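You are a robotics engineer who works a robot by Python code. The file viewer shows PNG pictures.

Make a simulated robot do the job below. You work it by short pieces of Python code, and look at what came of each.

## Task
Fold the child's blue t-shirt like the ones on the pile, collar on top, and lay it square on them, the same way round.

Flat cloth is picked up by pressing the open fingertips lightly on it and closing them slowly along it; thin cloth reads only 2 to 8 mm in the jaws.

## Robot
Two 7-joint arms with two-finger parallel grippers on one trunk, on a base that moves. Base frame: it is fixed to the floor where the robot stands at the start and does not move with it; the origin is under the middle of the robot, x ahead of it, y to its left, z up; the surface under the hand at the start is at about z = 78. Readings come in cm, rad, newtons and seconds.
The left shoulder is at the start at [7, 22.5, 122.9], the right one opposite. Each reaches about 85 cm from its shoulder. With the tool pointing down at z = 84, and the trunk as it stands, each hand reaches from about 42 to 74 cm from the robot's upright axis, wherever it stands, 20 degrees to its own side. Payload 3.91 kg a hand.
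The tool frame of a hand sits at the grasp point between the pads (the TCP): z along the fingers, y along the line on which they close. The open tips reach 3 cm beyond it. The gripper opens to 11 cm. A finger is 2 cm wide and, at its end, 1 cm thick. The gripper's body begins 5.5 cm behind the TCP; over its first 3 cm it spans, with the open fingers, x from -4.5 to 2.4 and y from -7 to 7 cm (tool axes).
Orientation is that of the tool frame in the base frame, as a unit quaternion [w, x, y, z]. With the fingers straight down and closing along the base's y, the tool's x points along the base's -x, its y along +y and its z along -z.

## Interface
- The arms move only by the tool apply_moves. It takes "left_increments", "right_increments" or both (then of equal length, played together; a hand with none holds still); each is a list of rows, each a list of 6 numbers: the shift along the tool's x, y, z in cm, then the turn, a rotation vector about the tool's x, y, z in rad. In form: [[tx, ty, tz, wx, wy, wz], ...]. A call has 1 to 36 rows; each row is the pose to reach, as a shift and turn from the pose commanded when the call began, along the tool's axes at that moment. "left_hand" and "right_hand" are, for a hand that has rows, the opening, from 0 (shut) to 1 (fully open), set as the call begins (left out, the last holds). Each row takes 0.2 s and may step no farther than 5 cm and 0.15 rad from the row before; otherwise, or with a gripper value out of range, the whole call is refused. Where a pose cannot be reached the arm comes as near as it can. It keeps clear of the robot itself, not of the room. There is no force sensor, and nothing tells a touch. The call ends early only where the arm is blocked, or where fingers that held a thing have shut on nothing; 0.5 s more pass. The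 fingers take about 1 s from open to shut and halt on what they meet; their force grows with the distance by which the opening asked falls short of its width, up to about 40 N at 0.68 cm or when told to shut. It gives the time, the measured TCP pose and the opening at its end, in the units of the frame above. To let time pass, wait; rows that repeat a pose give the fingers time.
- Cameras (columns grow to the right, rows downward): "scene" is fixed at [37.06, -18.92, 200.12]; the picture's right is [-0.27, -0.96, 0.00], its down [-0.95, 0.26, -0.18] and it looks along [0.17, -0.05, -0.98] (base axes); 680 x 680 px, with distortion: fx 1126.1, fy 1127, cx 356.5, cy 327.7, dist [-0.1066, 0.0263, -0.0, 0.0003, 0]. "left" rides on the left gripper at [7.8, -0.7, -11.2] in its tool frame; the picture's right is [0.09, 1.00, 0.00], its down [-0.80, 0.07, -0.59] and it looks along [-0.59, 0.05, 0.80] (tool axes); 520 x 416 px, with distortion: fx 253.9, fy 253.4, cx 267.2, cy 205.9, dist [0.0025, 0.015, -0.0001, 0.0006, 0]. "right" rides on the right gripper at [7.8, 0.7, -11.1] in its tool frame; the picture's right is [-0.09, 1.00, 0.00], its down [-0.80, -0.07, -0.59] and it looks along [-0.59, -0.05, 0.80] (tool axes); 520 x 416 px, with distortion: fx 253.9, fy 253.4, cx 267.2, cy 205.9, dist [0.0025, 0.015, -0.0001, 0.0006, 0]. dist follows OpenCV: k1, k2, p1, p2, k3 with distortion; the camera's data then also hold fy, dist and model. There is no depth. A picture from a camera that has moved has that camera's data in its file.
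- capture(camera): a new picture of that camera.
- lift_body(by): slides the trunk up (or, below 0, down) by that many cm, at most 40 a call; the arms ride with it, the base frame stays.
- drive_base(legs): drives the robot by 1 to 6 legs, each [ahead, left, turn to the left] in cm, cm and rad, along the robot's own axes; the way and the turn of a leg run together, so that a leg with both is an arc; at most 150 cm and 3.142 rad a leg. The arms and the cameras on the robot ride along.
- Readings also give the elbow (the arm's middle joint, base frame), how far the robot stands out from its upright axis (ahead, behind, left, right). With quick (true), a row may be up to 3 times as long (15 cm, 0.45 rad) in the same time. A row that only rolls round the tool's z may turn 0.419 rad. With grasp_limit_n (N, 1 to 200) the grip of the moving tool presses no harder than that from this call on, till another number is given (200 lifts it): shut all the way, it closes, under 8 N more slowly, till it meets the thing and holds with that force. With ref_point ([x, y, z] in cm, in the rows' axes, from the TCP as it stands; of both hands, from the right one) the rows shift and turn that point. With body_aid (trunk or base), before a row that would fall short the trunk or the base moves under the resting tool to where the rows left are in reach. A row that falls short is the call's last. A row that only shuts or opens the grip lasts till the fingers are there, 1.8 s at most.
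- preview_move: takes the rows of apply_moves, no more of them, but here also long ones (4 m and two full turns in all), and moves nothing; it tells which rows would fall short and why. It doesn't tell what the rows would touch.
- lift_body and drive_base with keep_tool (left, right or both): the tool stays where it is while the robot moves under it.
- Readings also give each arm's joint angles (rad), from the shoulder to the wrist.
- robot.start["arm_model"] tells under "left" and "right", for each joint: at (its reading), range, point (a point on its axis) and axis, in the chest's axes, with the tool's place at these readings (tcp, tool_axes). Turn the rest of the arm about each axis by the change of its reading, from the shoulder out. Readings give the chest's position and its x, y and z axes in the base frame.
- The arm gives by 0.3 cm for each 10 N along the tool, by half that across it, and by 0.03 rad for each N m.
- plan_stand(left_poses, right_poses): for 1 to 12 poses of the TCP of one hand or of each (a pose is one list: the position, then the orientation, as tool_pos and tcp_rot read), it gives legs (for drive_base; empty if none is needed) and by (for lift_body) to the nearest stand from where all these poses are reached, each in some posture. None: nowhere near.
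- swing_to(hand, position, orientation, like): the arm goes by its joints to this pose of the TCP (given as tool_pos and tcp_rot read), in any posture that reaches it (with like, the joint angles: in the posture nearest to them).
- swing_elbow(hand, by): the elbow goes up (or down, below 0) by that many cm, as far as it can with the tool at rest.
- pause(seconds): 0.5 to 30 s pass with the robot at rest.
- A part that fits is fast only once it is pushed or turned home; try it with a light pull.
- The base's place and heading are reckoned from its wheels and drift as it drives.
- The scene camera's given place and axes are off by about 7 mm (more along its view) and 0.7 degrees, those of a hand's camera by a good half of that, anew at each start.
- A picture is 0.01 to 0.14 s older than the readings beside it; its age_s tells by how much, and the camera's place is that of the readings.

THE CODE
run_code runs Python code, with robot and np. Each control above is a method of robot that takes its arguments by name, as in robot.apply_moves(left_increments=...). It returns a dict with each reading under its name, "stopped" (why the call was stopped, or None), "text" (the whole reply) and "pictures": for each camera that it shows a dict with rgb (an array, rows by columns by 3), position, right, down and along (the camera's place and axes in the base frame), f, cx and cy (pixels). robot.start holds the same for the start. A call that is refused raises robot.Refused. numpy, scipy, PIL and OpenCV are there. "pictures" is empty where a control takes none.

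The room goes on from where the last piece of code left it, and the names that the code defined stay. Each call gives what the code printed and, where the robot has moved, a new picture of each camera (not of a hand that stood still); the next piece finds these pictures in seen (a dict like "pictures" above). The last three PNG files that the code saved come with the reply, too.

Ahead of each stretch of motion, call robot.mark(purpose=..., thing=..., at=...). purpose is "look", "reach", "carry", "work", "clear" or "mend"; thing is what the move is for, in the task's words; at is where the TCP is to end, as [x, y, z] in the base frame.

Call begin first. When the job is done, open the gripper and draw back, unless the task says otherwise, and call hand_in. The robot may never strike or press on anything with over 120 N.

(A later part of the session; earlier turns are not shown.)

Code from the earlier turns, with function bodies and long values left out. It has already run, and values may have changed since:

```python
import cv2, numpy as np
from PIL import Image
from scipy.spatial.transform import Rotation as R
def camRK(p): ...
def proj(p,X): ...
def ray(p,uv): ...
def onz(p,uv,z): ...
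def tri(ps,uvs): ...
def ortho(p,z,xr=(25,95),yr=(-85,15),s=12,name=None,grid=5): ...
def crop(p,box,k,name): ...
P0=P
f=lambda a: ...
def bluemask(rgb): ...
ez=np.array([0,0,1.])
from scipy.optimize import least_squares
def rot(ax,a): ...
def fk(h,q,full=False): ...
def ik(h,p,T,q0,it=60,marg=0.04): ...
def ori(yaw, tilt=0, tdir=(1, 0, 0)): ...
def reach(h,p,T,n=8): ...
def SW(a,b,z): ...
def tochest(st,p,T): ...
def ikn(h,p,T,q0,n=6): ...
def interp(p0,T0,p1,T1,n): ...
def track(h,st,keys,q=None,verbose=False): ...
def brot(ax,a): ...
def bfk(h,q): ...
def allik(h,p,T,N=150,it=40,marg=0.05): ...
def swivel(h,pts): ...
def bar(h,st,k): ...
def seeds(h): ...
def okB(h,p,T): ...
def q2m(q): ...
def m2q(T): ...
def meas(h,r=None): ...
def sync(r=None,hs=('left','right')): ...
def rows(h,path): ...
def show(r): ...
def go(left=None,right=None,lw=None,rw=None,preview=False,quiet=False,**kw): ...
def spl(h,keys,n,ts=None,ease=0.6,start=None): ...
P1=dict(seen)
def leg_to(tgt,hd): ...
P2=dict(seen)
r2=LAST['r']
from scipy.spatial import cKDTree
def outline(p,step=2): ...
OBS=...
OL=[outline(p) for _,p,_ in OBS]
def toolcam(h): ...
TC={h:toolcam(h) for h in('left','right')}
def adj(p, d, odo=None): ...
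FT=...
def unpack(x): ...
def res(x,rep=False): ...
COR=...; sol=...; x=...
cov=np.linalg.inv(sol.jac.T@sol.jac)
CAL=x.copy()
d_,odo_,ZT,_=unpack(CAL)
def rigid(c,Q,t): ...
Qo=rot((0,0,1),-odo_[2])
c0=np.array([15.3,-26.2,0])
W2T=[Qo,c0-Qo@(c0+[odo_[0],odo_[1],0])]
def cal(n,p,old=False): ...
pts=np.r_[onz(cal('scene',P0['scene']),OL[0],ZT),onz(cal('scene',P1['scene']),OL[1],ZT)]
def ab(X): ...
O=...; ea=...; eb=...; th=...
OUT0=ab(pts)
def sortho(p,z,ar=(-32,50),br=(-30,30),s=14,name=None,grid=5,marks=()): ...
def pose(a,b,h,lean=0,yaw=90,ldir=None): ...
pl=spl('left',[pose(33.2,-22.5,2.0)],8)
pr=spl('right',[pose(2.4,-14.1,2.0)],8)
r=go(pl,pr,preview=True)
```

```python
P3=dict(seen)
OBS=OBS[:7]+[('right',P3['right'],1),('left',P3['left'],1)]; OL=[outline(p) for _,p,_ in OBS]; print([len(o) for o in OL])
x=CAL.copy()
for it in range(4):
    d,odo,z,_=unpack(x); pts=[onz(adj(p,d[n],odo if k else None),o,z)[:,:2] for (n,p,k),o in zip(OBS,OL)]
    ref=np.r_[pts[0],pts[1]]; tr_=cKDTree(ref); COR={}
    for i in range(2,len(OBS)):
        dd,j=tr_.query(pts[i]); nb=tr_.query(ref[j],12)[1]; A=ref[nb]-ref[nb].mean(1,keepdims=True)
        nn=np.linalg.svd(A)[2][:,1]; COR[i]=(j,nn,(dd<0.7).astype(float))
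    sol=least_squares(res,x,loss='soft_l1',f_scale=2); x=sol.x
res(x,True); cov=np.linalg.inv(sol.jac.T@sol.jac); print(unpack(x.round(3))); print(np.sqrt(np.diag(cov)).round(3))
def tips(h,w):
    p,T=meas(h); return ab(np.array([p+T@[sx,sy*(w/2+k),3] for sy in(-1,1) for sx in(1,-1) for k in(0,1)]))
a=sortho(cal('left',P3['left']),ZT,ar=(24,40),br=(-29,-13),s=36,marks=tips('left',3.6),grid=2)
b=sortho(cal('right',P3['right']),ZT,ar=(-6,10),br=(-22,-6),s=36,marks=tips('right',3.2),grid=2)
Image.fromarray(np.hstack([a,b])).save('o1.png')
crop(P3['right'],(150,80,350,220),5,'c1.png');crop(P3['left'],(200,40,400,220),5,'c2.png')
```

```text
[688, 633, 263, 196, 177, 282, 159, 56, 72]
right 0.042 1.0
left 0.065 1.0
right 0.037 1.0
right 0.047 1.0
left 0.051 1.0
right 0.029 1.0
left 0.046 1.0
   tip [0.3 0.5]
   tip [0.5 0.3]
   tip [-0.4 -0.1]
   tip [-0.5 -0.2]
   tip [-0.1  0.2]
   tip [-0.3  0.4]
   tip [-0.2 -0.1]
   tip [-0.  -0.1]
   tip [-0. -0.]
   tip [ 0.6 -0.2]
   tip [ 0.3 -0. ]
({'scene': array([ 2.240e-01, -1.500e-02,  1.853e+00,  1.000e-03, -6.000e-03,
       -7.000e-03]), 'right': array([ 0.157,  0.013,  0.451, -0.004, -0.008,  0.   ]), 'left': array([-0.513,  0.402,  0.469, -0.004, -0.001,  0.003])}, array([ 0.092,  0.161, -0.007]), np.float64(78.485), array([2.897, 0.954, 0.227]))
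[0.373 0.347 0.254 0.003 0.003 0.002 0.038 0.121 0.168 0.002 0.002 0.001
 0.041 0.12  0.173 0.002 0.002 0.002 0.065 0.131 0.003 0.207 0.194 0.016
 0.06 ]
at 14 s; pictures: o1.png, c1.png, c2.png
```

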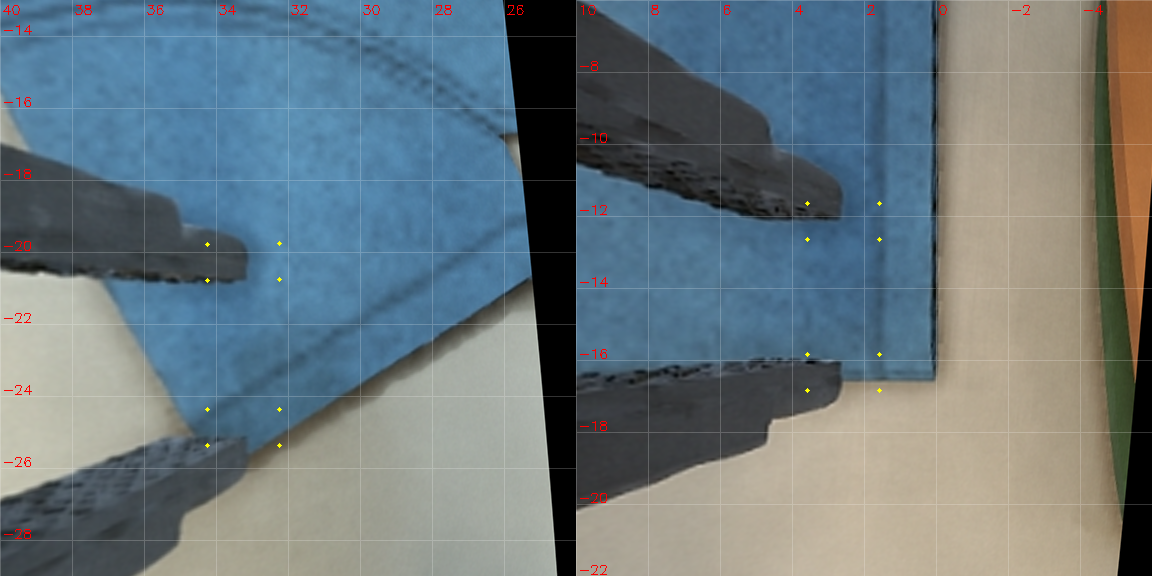

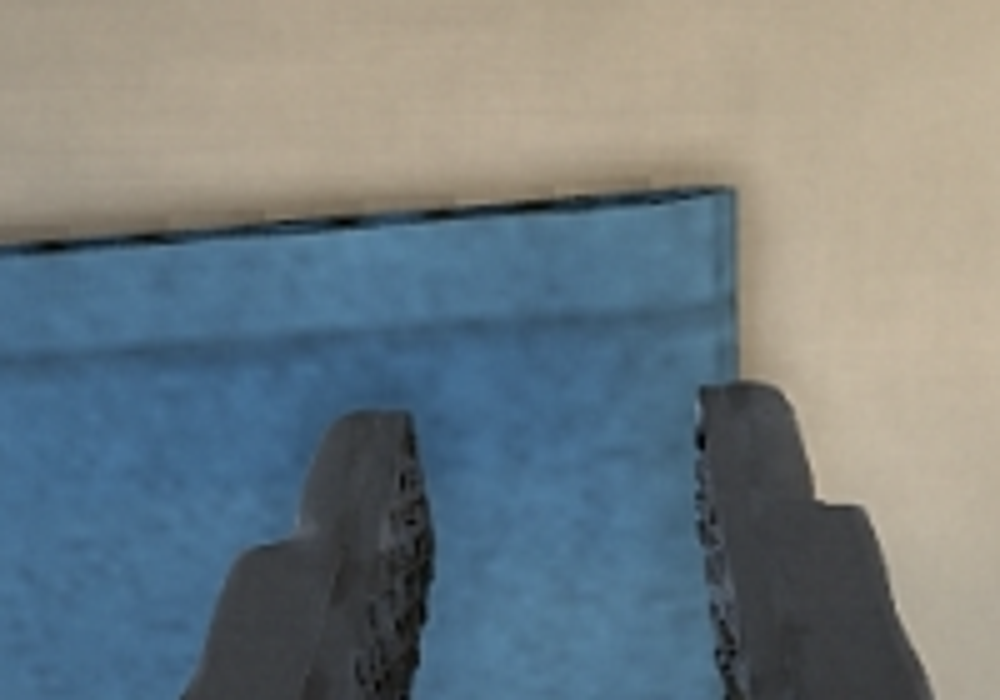

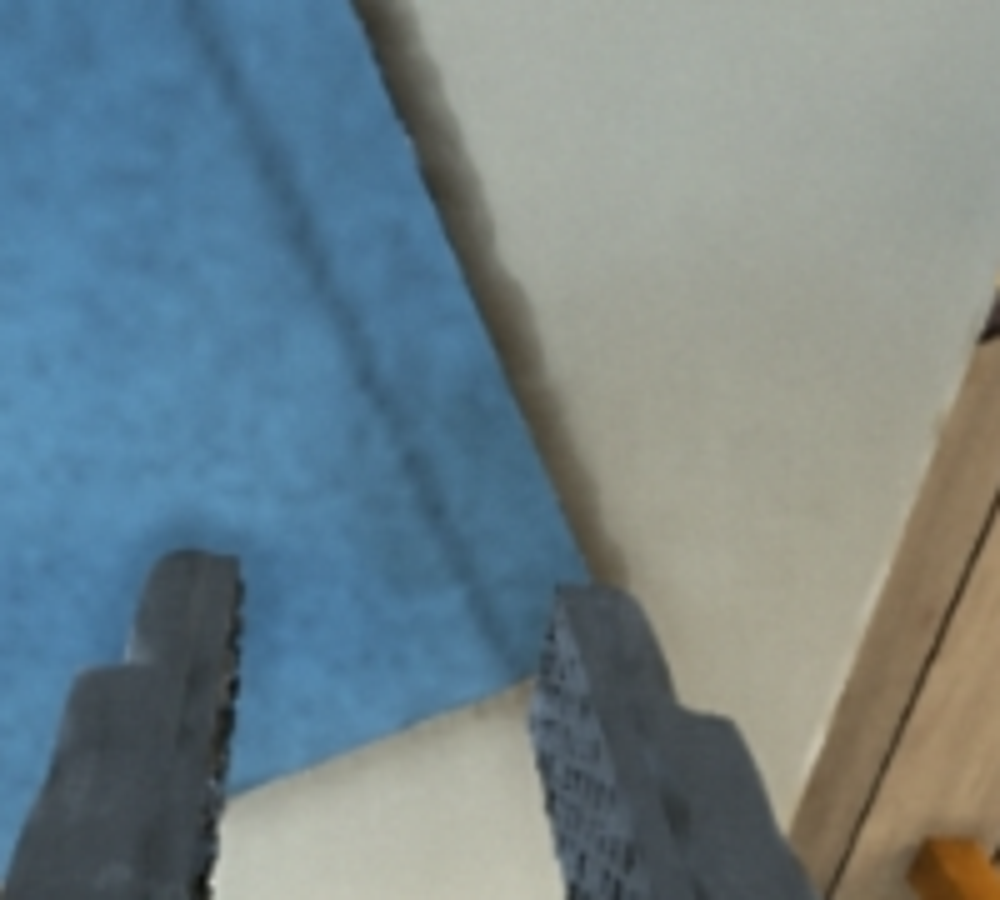

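```python
robot.mark(purpose="reach",thing="near sleeve and hem corner of the blue t-shirt",at=pose(33.2,-22.4,-0.5)[0].tolist())
go(spl('left',[pose(33.2,-22.4,-0.5)],6),spl('right',[pose(2.3,-13.95,-0.5)],6))
crop(robot.capture(camera='right')['pictures']['right'],(150,80,350,220),5,'c1.png');crop(robot.capture(camera='left')['pictures']['left'],(200,80,400,220),5,'c2.png')
```

```text
t 15.3 stopped None
  left [ 42.88 -14.45  81.33] err [-0.1   0.08  0.37] [ 0.001 -0.004  0.001] w 3.57 [1.54, 0.68, -2.22, 2.29, -1.04, -0.45, -1.65]
  right [ 47.31 -46.11  81.22] err [-0.13  0.14  0.26] [-0.     0.     0.001] w 3.19 [1.62, 0.68, -2.21, 2.08, -1.0, -0.25, 1.32]
at 15 s; pictures: scene, right, left, c1.png, c2.png
```

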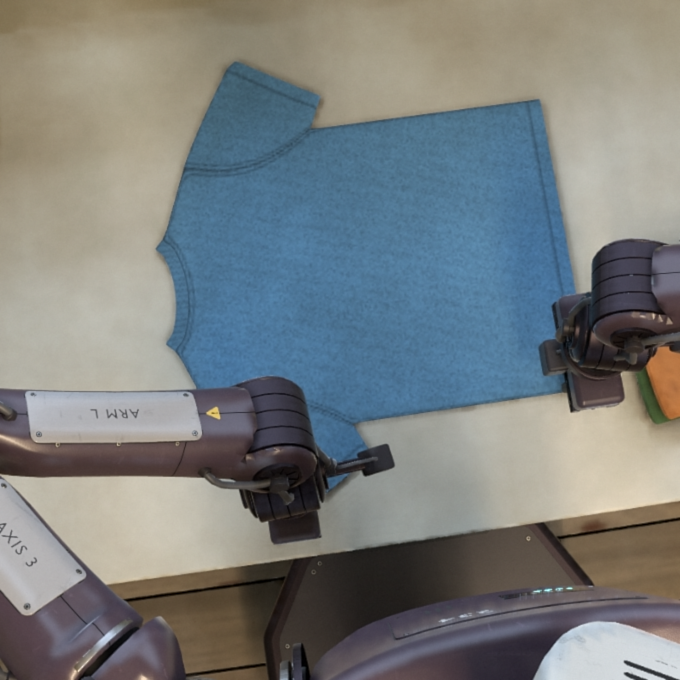

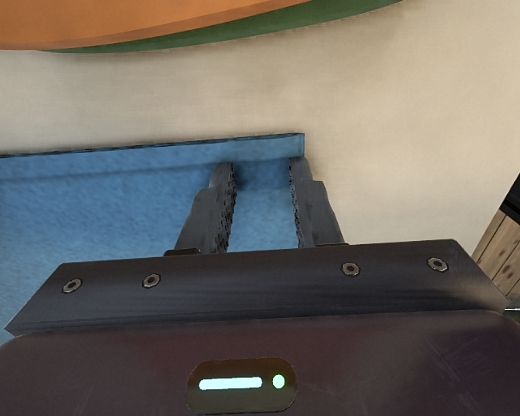

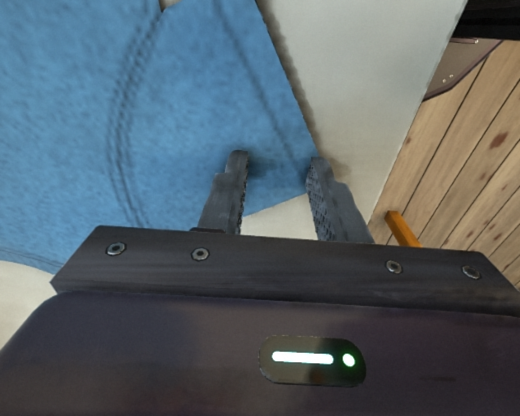

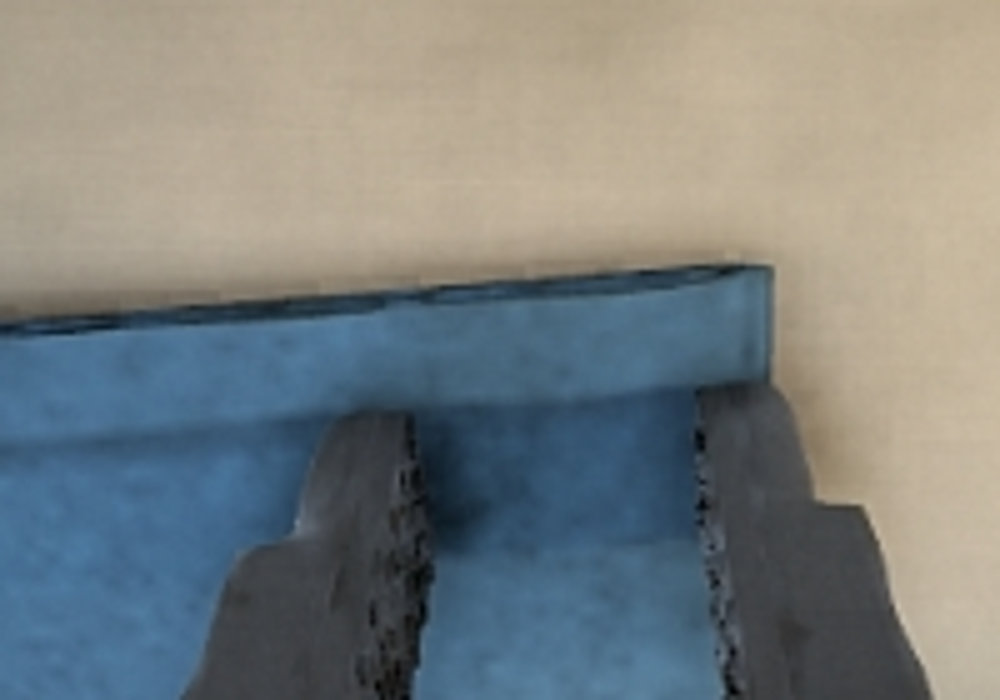

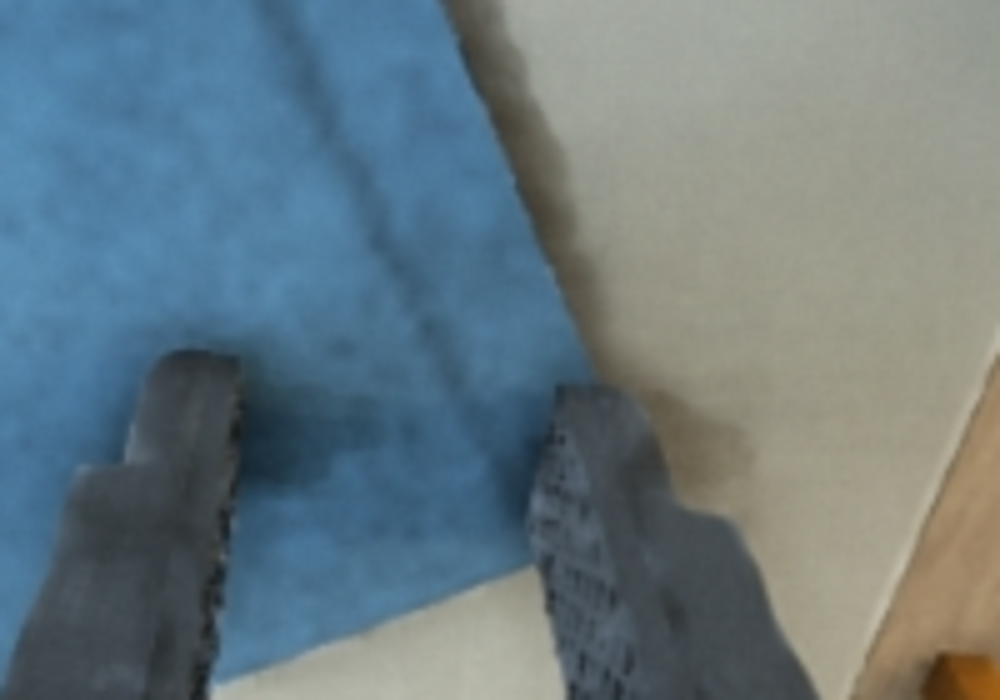

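```python
def snap(box=(150,80,390,240),k=4):
    ims=[np.array(Image.fromarray(robot.capture(camera=h)['pictures'][h]['rgb']).crop(box).resize(((box[2]-box[0])*k,(box[3]-box[1])*k),Image.BICUBIC)) for h in('left','right')]
    Image.fromarray(np.vstack(ims)).save('hands.png')
robot.mark(purpose="reach",thing="near sleeve and hem corner of the blue t-shirt",at=pose(33.2,-20.9,-0.33)[0].tolist())
for wl,wr in ((2.8,2.5),(2.0,1.9),(1.3,1.3),(0,0)):
    bl=-20.6-max(wl,0.6)/2; br=-12.35-max(wr,0.6)/2
    n=2 if wl else 3
    go([pose(33.2,bl,-0.33)]*n,[pose(2.3,br,-0.42)]*n,lw=wl,rw=wr)
snap()
```

```text
t 16.4 stopped None
  left [ 43.27 -14.57  81.36] err [-0.1   0.01  0.23] [-0.    -0.003  0.001] w 2.58 [1.54, 0.68, -2.22, 2.28, -1.05, -0.44, -1.66]
  right [ 47.68 -46.17  81.22] err [-0.11  0.13  0.18] [-0.    -0.003  0.003] w 2.2 [1.62, 0.68, -2.21, 2.07, -1.0, -0.25, 1.31]
t 17.2 stopped None
  left [ 43.64 -14.57  81.36] err [-0.13  0.06  0.23] [-0.003  0.    -0.   ] w 1.9 [1.54, 0.69, -2.22, 2.27, -1.04, -0.43, -1.68]
  right [ 47.94 -46.22  81.23] err [-0.15  0.11  0.19] [-0.    -0.003  0.003] w 1.79 [1.62, 0.68, -2.21, 2.06, -1.0, -0.24, 1.31]
t 18.1 stopped None
  left [ 44.   -14.68  81.37] err [-0.12 -0.    0.24] [-0.003  0.    -0.   ] w 1.1 [1.55, 0.69, -2.21, 2.26, -1.04, -0.42, -1.68]
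  right [ 48.31 -46.21  81.23] err [-0.07  0.16  0.19] [-0.    -0.003  0.003] w 1.18 [1.62, 0.67, -2.21, 2.05, -1.0, -0.24, 1.3]
t 19.2 stopped None
  left [ 44.35 -14.68  81.38] err [-0.11  0.04  0.25] [-0.004  0.005 -0.004] w 0.38 [1.55, 0.69, -2.21, 2.25, -1.04, -0.4, -1.7]
  right [ 48.63 -46.29  81.22] err [-0.1   0.13  0.18] [-0.    -0.003  0.003] w 0.34 [1.62, 0.67, -2.2, 2.04, -1.0, -0.23, 1.3]
at 20 s; pictures: scene, right, left, hands.png
```

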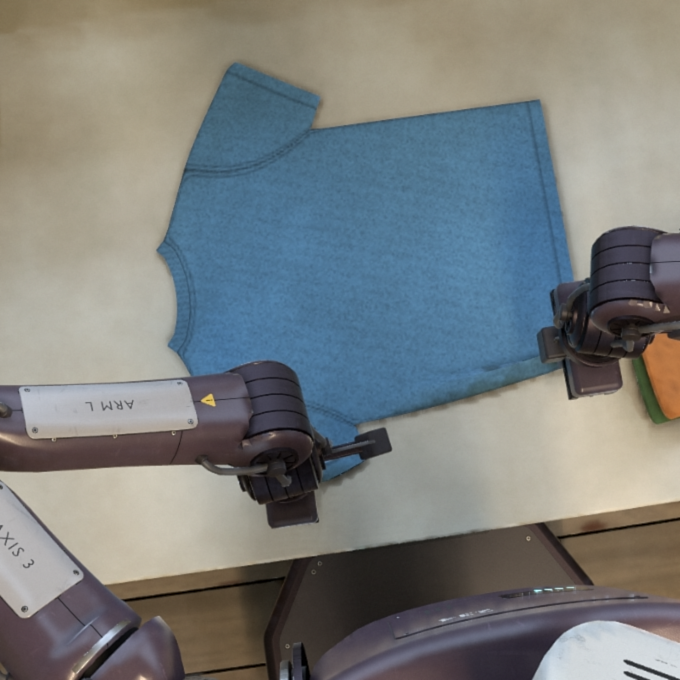

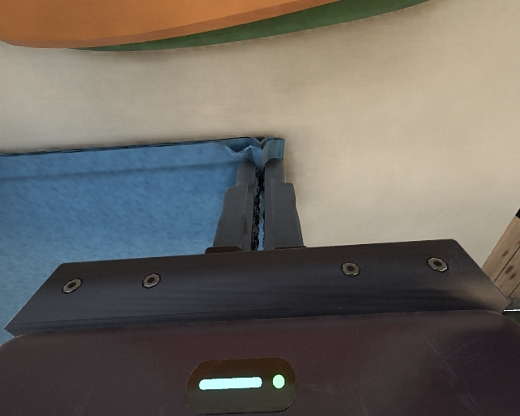

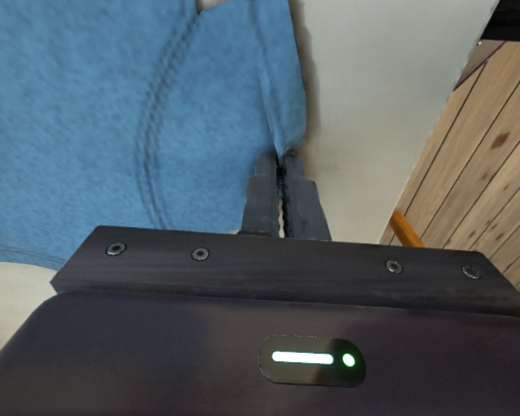

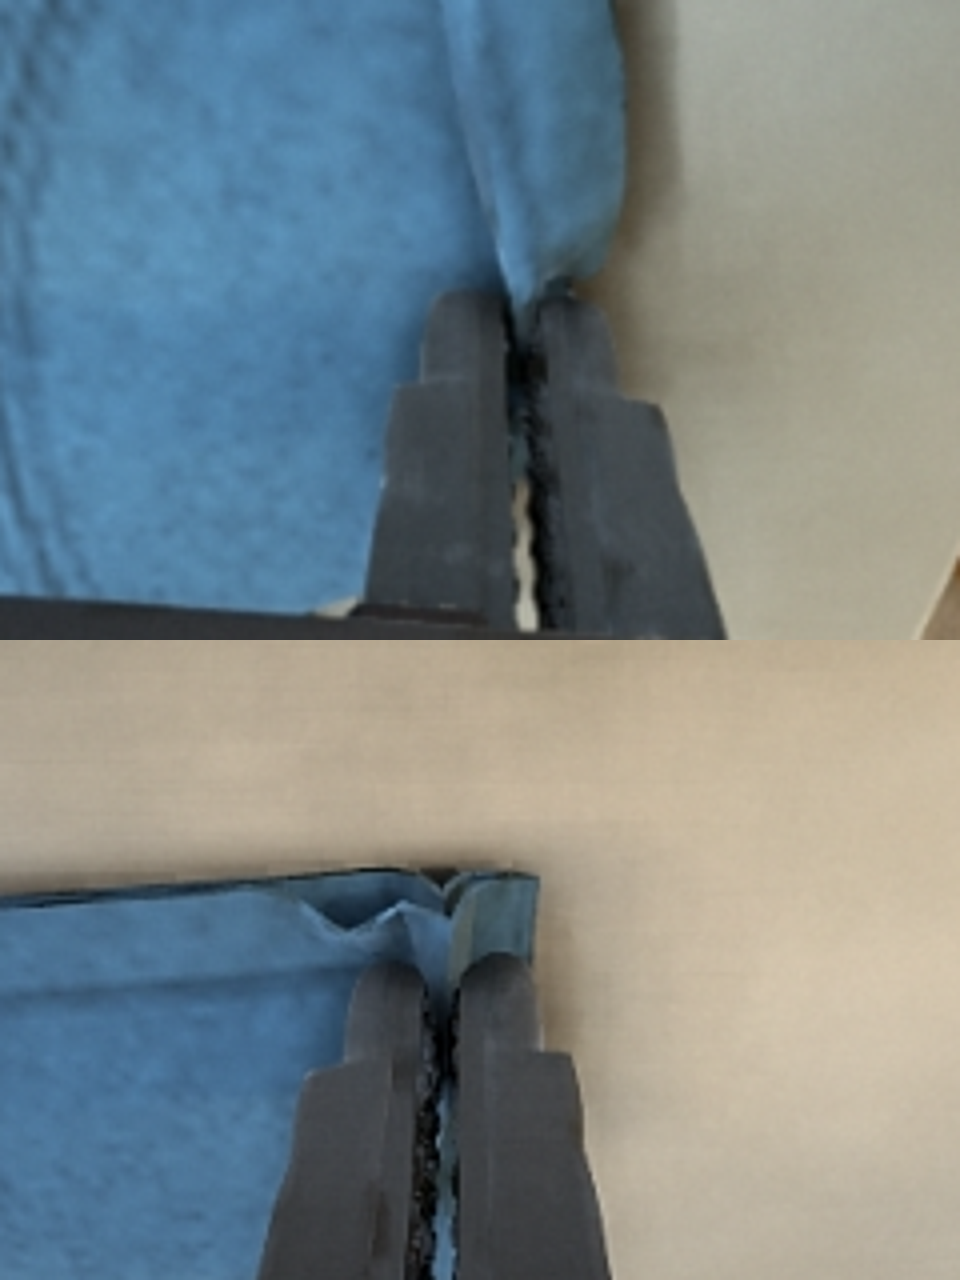

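```python
def arc(a,b0,b1,H,h0,h1,lean1,n=18,lean0=0,yaw=90,a1=None):
    out=[]
    for u in np.linspace(0,1,n+1)[1:]:
        s=0.5*u+0.5*(3*u*u-2*u**3); ph=np.pi*s; c=0.7*(1-np.cos(ph))/2+0.3*s
        out.append(pose(a if a1 is None else a+(a1-a)*c,b0+(b1-b0)*c,h0+(h1-h0)*s+H*np.sin(ph),lean0+(lean1-lean0)*s,yaw))
    return out
pl=arc(33.2,-20.9,1.6,8.8,-0.1,1.5,20); pr=arc(2.3,-12.65,-6.5,2.4,-0.1,1.4,25)
r=go(pl,pr,preview=True)
if 'every row is in reach' in r['text']:
    robot.mark(purpose="work",thing="fold the near side of the blue t-shirt",at=pl[-1][0].tolist())
    go(pl,pr); snap()
    sortho(cal('scene',robot.capture(camera='scene')['pictures']['scene']),ZT,ar=(-10,50),s=16,name='o1.png')
```

```text
every row is in reach
t 24.6 stopped None
  left [ 67.69 -17.59  82.79] err [-0.11  0.11  0.01] [-0.007 -0.002 -0.004] w 0.38 [1.58, 0.22, -2.2, 1.06, -1.25, 0.56, -2.34]
  right [ 56.01 -47.23  82.68] err [-0.08  0.13  0.1 ] [ 0.001 -0.005  0.001] w 0.3 [1.61, 0.4, -2.18, 1.42, -1.22, 0.48, 0.98]
at 26 s; pictures: scene, right, left, hands.png, o1.png
```

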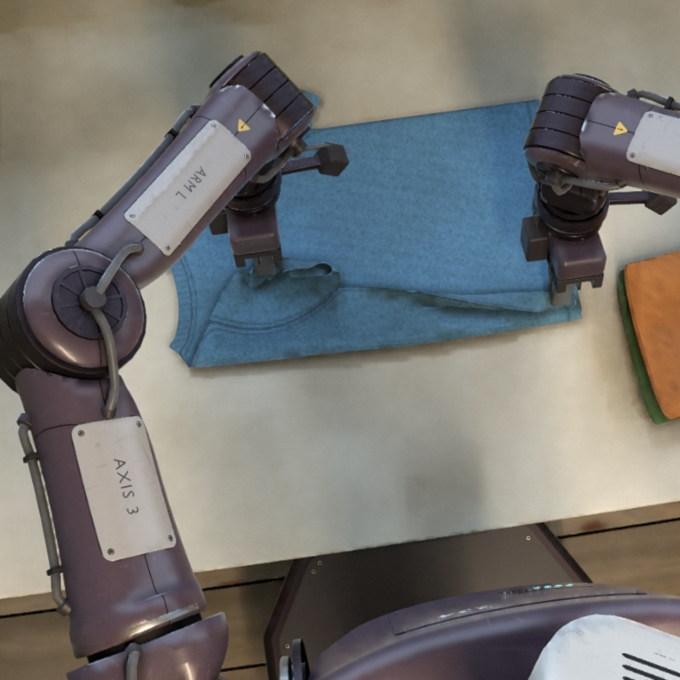

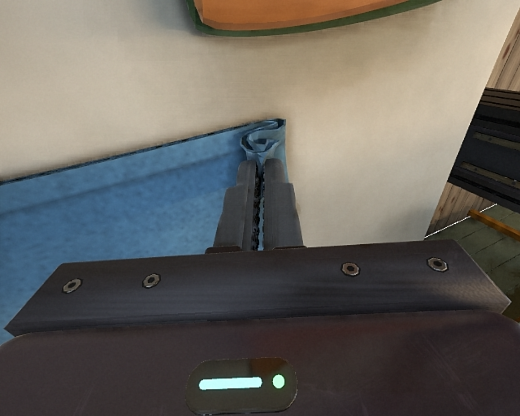

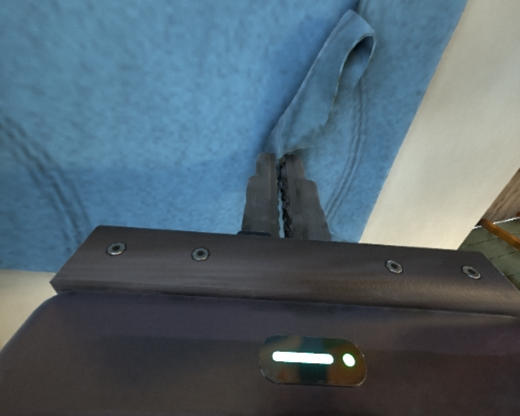

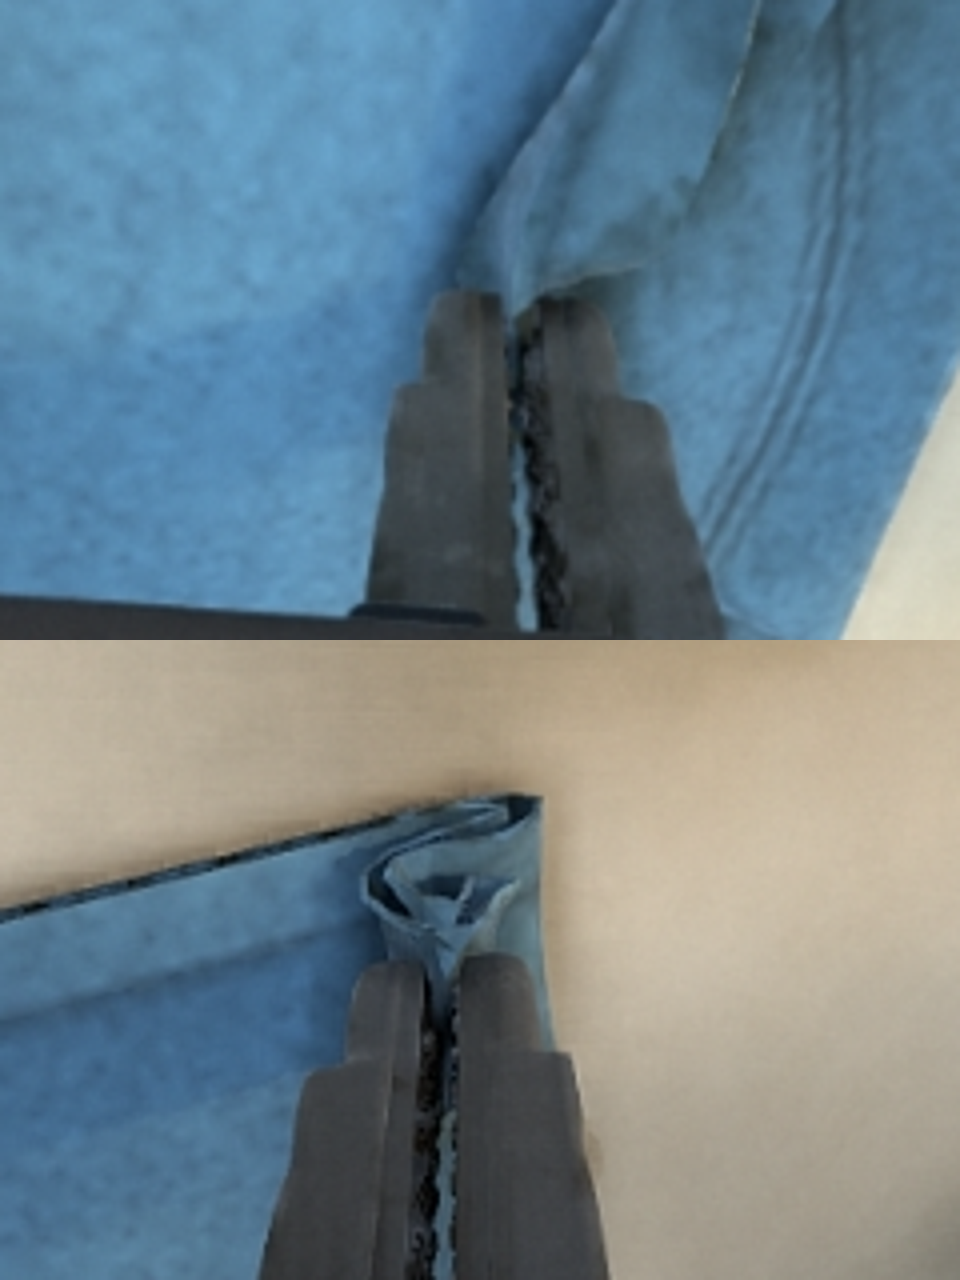

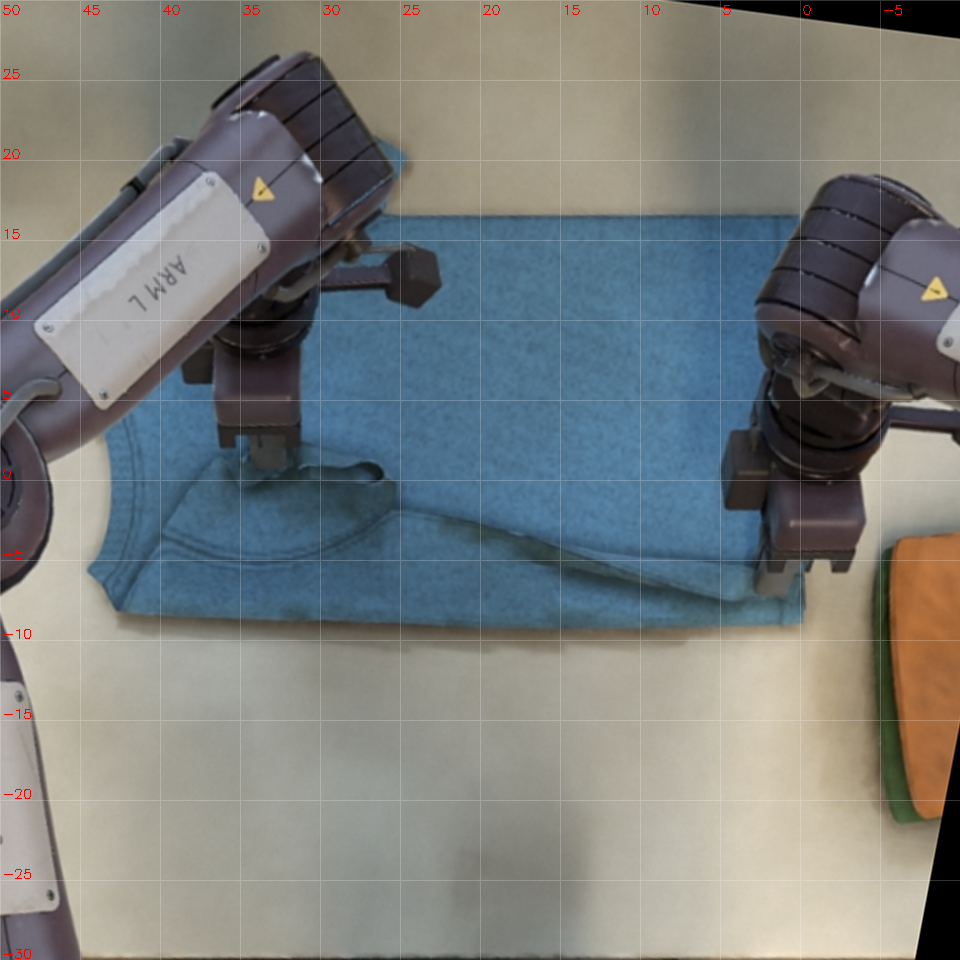

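```python
pl=spl('left',[pose(33.2,4.0,2.0,18)],5,ease=0.3); pr=spl('right',[pose(2.3,-4.1,2.0,22)],5,ease=0.3)
robot.mark(purpose="clear",thing="near side of the blue t-shirt",at=pl[-1][0].tolist())
go(pl,pr,lw=4.4,rw=4.4); snap()
def top(name='o1.png',z=None,**k):
    k={**dict(ar=(-10,50),s=16),**k}
    p=cal('scene',robot.capture(camera='scene')['pictures']['scene']); sortho(p,ZT if z is None else z,name=name,**k); return p
top();
```

```text
t 27.9 stopped None
  left [ 70.02 -17.94  83.37] err [-0.06  0.05  0.06] [-0.004 -0.004 -0.004] w 4.37 [1.58, 0.17, -2.23, 0.96, -1.24, 0.6, -2.37]
  right [ 58.28 -47.48  83.32] err [-0.05  0.16  0.08] [-0.002 -0.     0.004] w 4.45 [1.62, 0.38, -2.17, 1.38, -1.22, 0.47, 0.96]
at 28 s; pictures: scene, right, left, hands.png, o1.png
```

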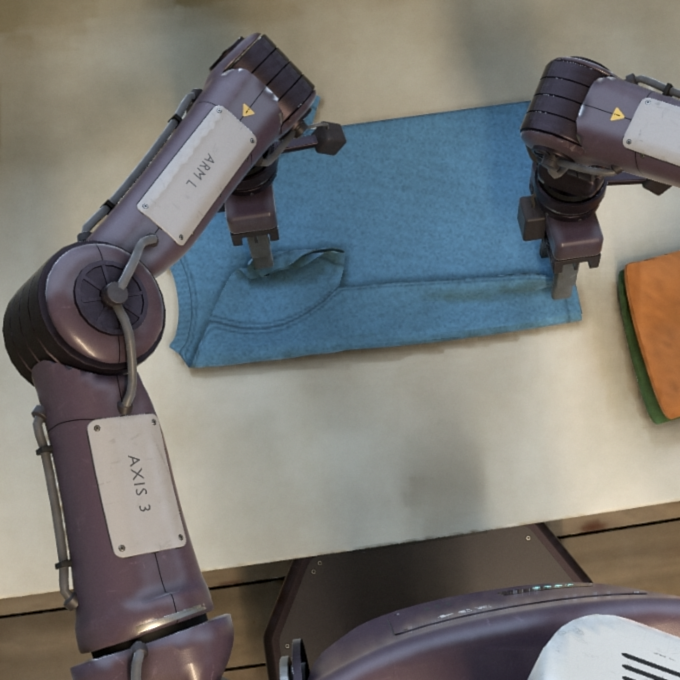

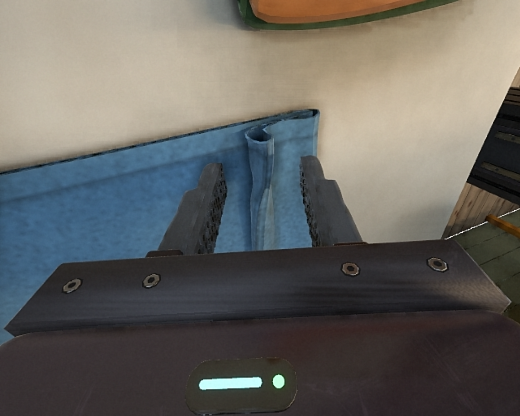

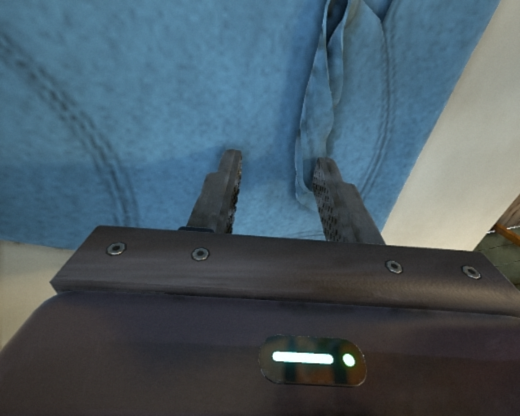

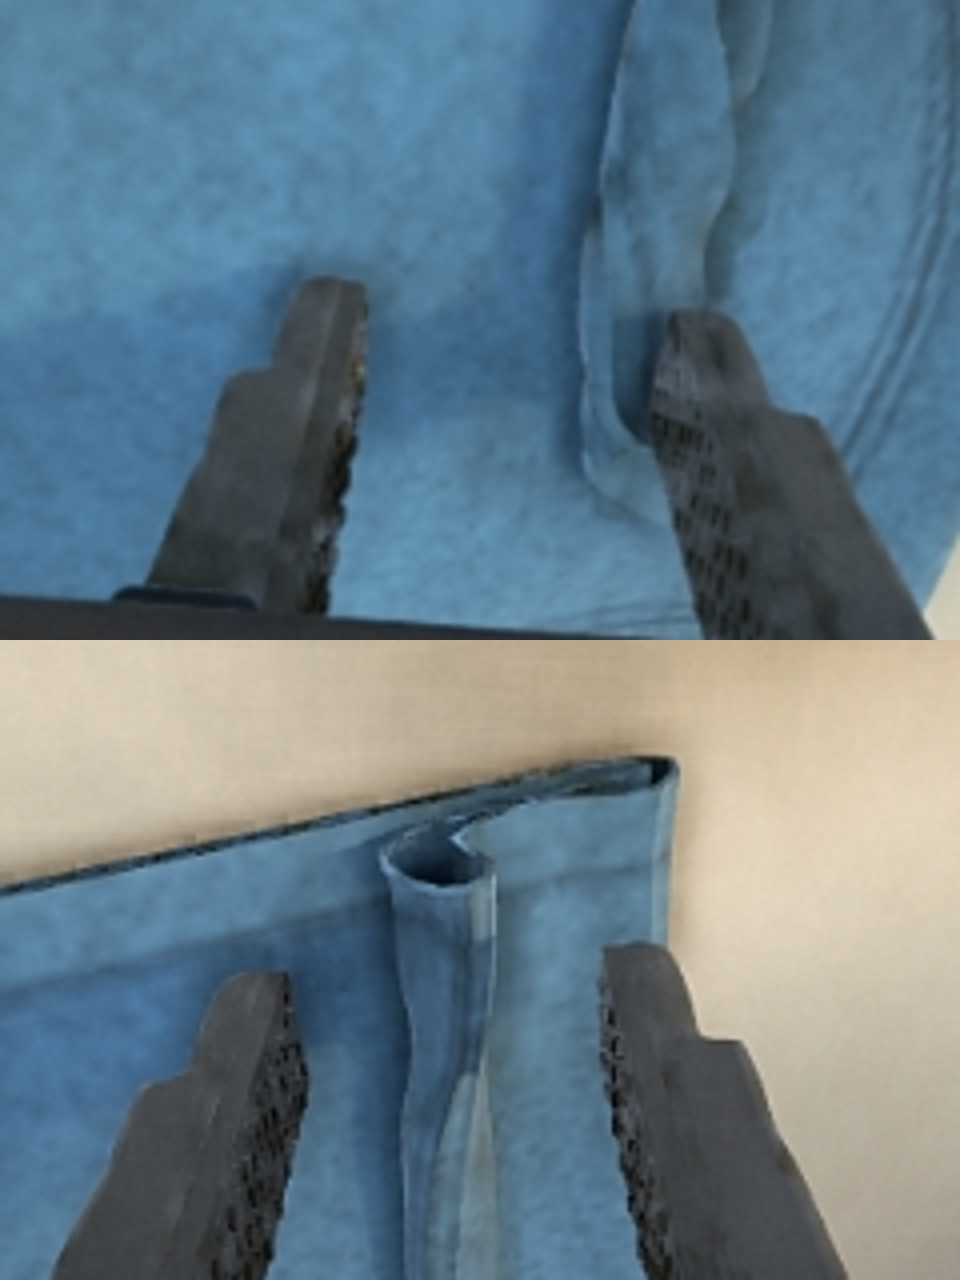

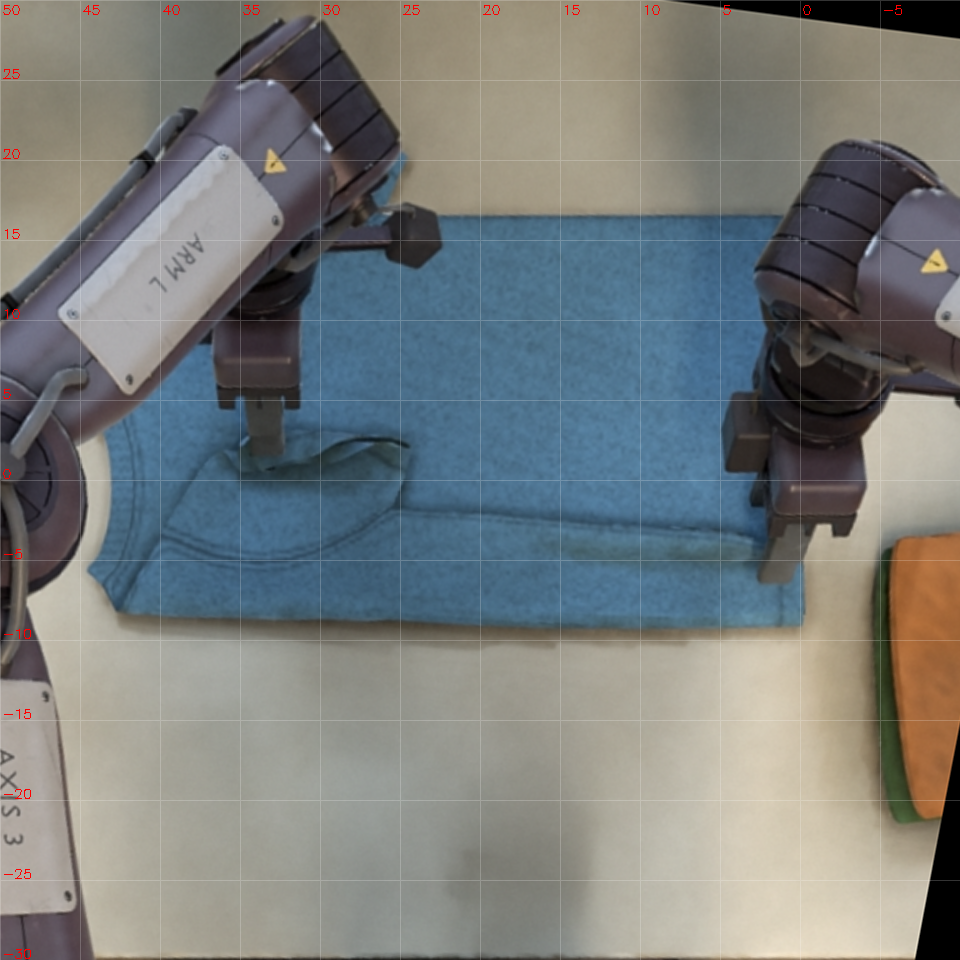

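```python
p=top('o1.png',ar=(20,46),br=(-11,9),s=40,grid=2,z=ZT+0.7)
pl_=cal('left',robot.capture(camera='left')['pictures']['left'])
sortho(pl_,ZT+0.7,ar=(20,46),br=(-11,9),s=40,grid=2,name='o2.png')
crop(pl_,(240,0,440,240),4,'c1.png')
```

```text
at 28 s; pictures: o1.png, o2.png, c1.png
```

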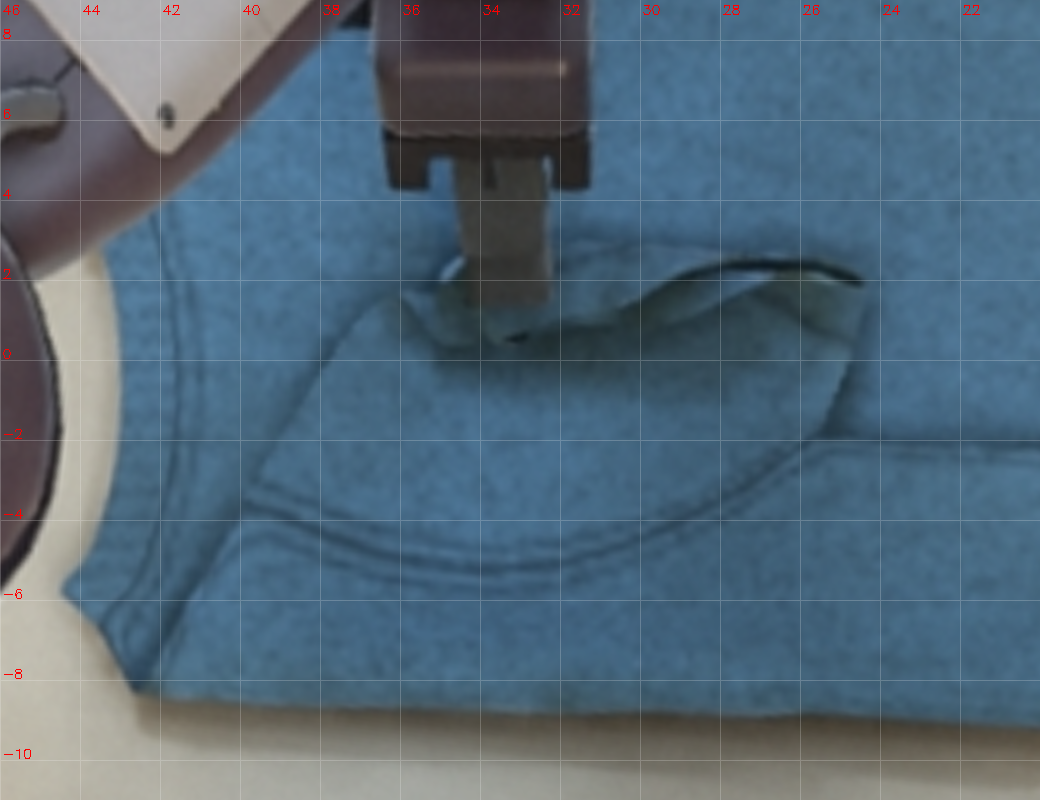

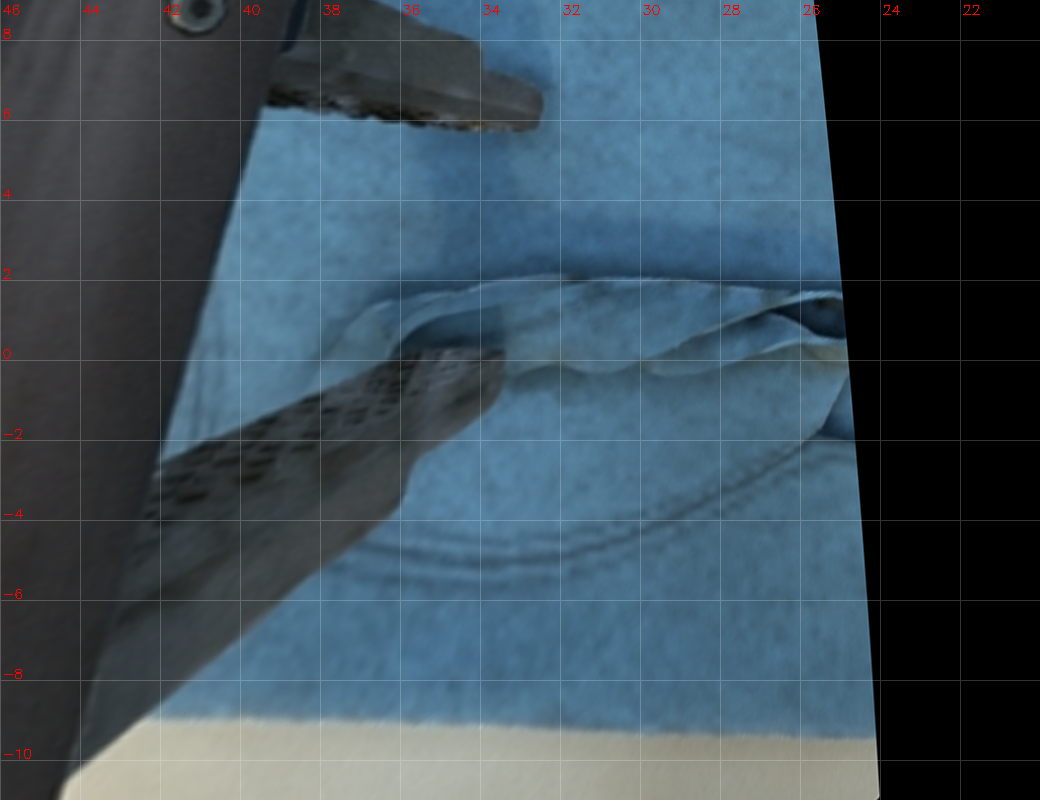

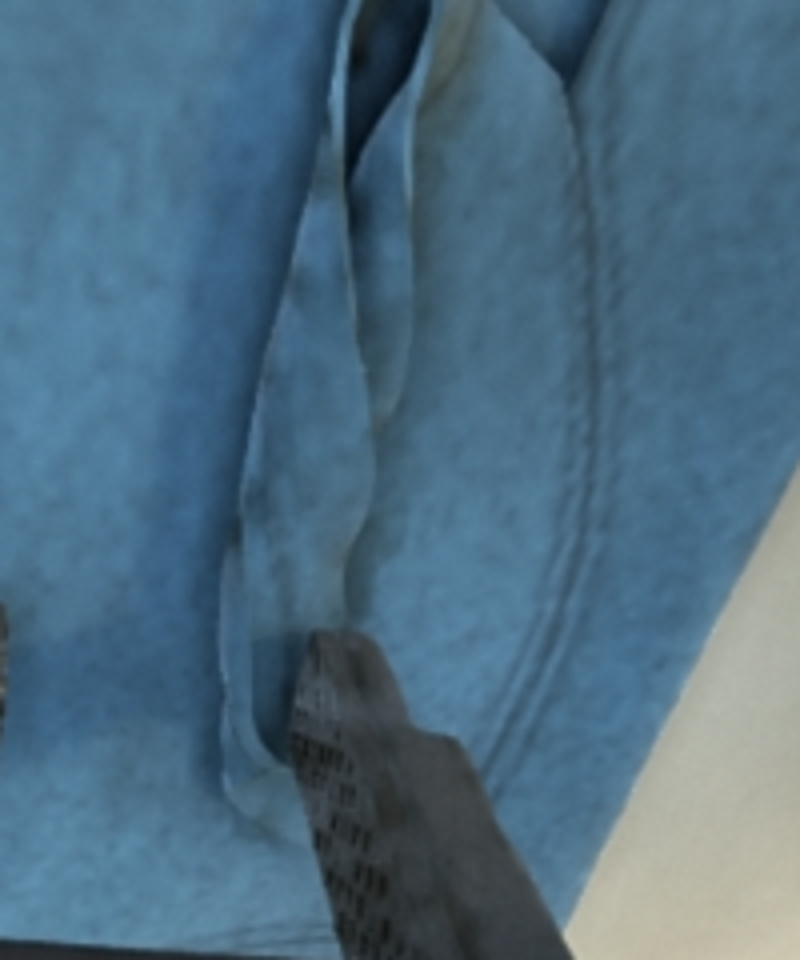

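```python
pl=spl('left',[pose(33.0,2.9,3.0,8),pose(32.6,2.2,0.8,0)],7,ease=0.3); s=pl[-1]
pl+=spl('left',[pose(32.6,10.5,0.8,0),pose(32.6,13,3.5,0)],11,ease=0.4,start=s)
pr=spl('right',[pose(2.5,-4.4,0.7,0)],7,ease=0.3); s=pr[-1]
pr+=spl('right',[pose(2.5,1.8,0.7,0),pose(2.5,5,3.5,0)],11,ease=0.4,start=s)
r=go(pl,pr,preview=True)
if 'every row is in reach' in r['text']:
    robot.mark(purpose="work",thing="smooth the near flap of the blue t-shirt",at=pl[-1][0].tolist())
    go(pl,pr,lw=8); top()
```

```text
every row is in reach
t 32.1 stopped None
  left [ 77.93 -19.65  85.04] err [-0.09 -0.04  0.08] [-0.002 -0.004 -0.004] w 7.98 [1.61, 0.19, -2.18, 0.94, -1.08, 0.37, -2.32]
  right [ 66.14 -48.3   85.02] err [-0.12  0.16  0.06] [-0.004  0.005  0.001] w 4.45 [1.69, 0.44, -2.14, 1.44, -1.07, 0.16, 1.02]
at 32 s; pictures: scene, right, left, o1.png
```

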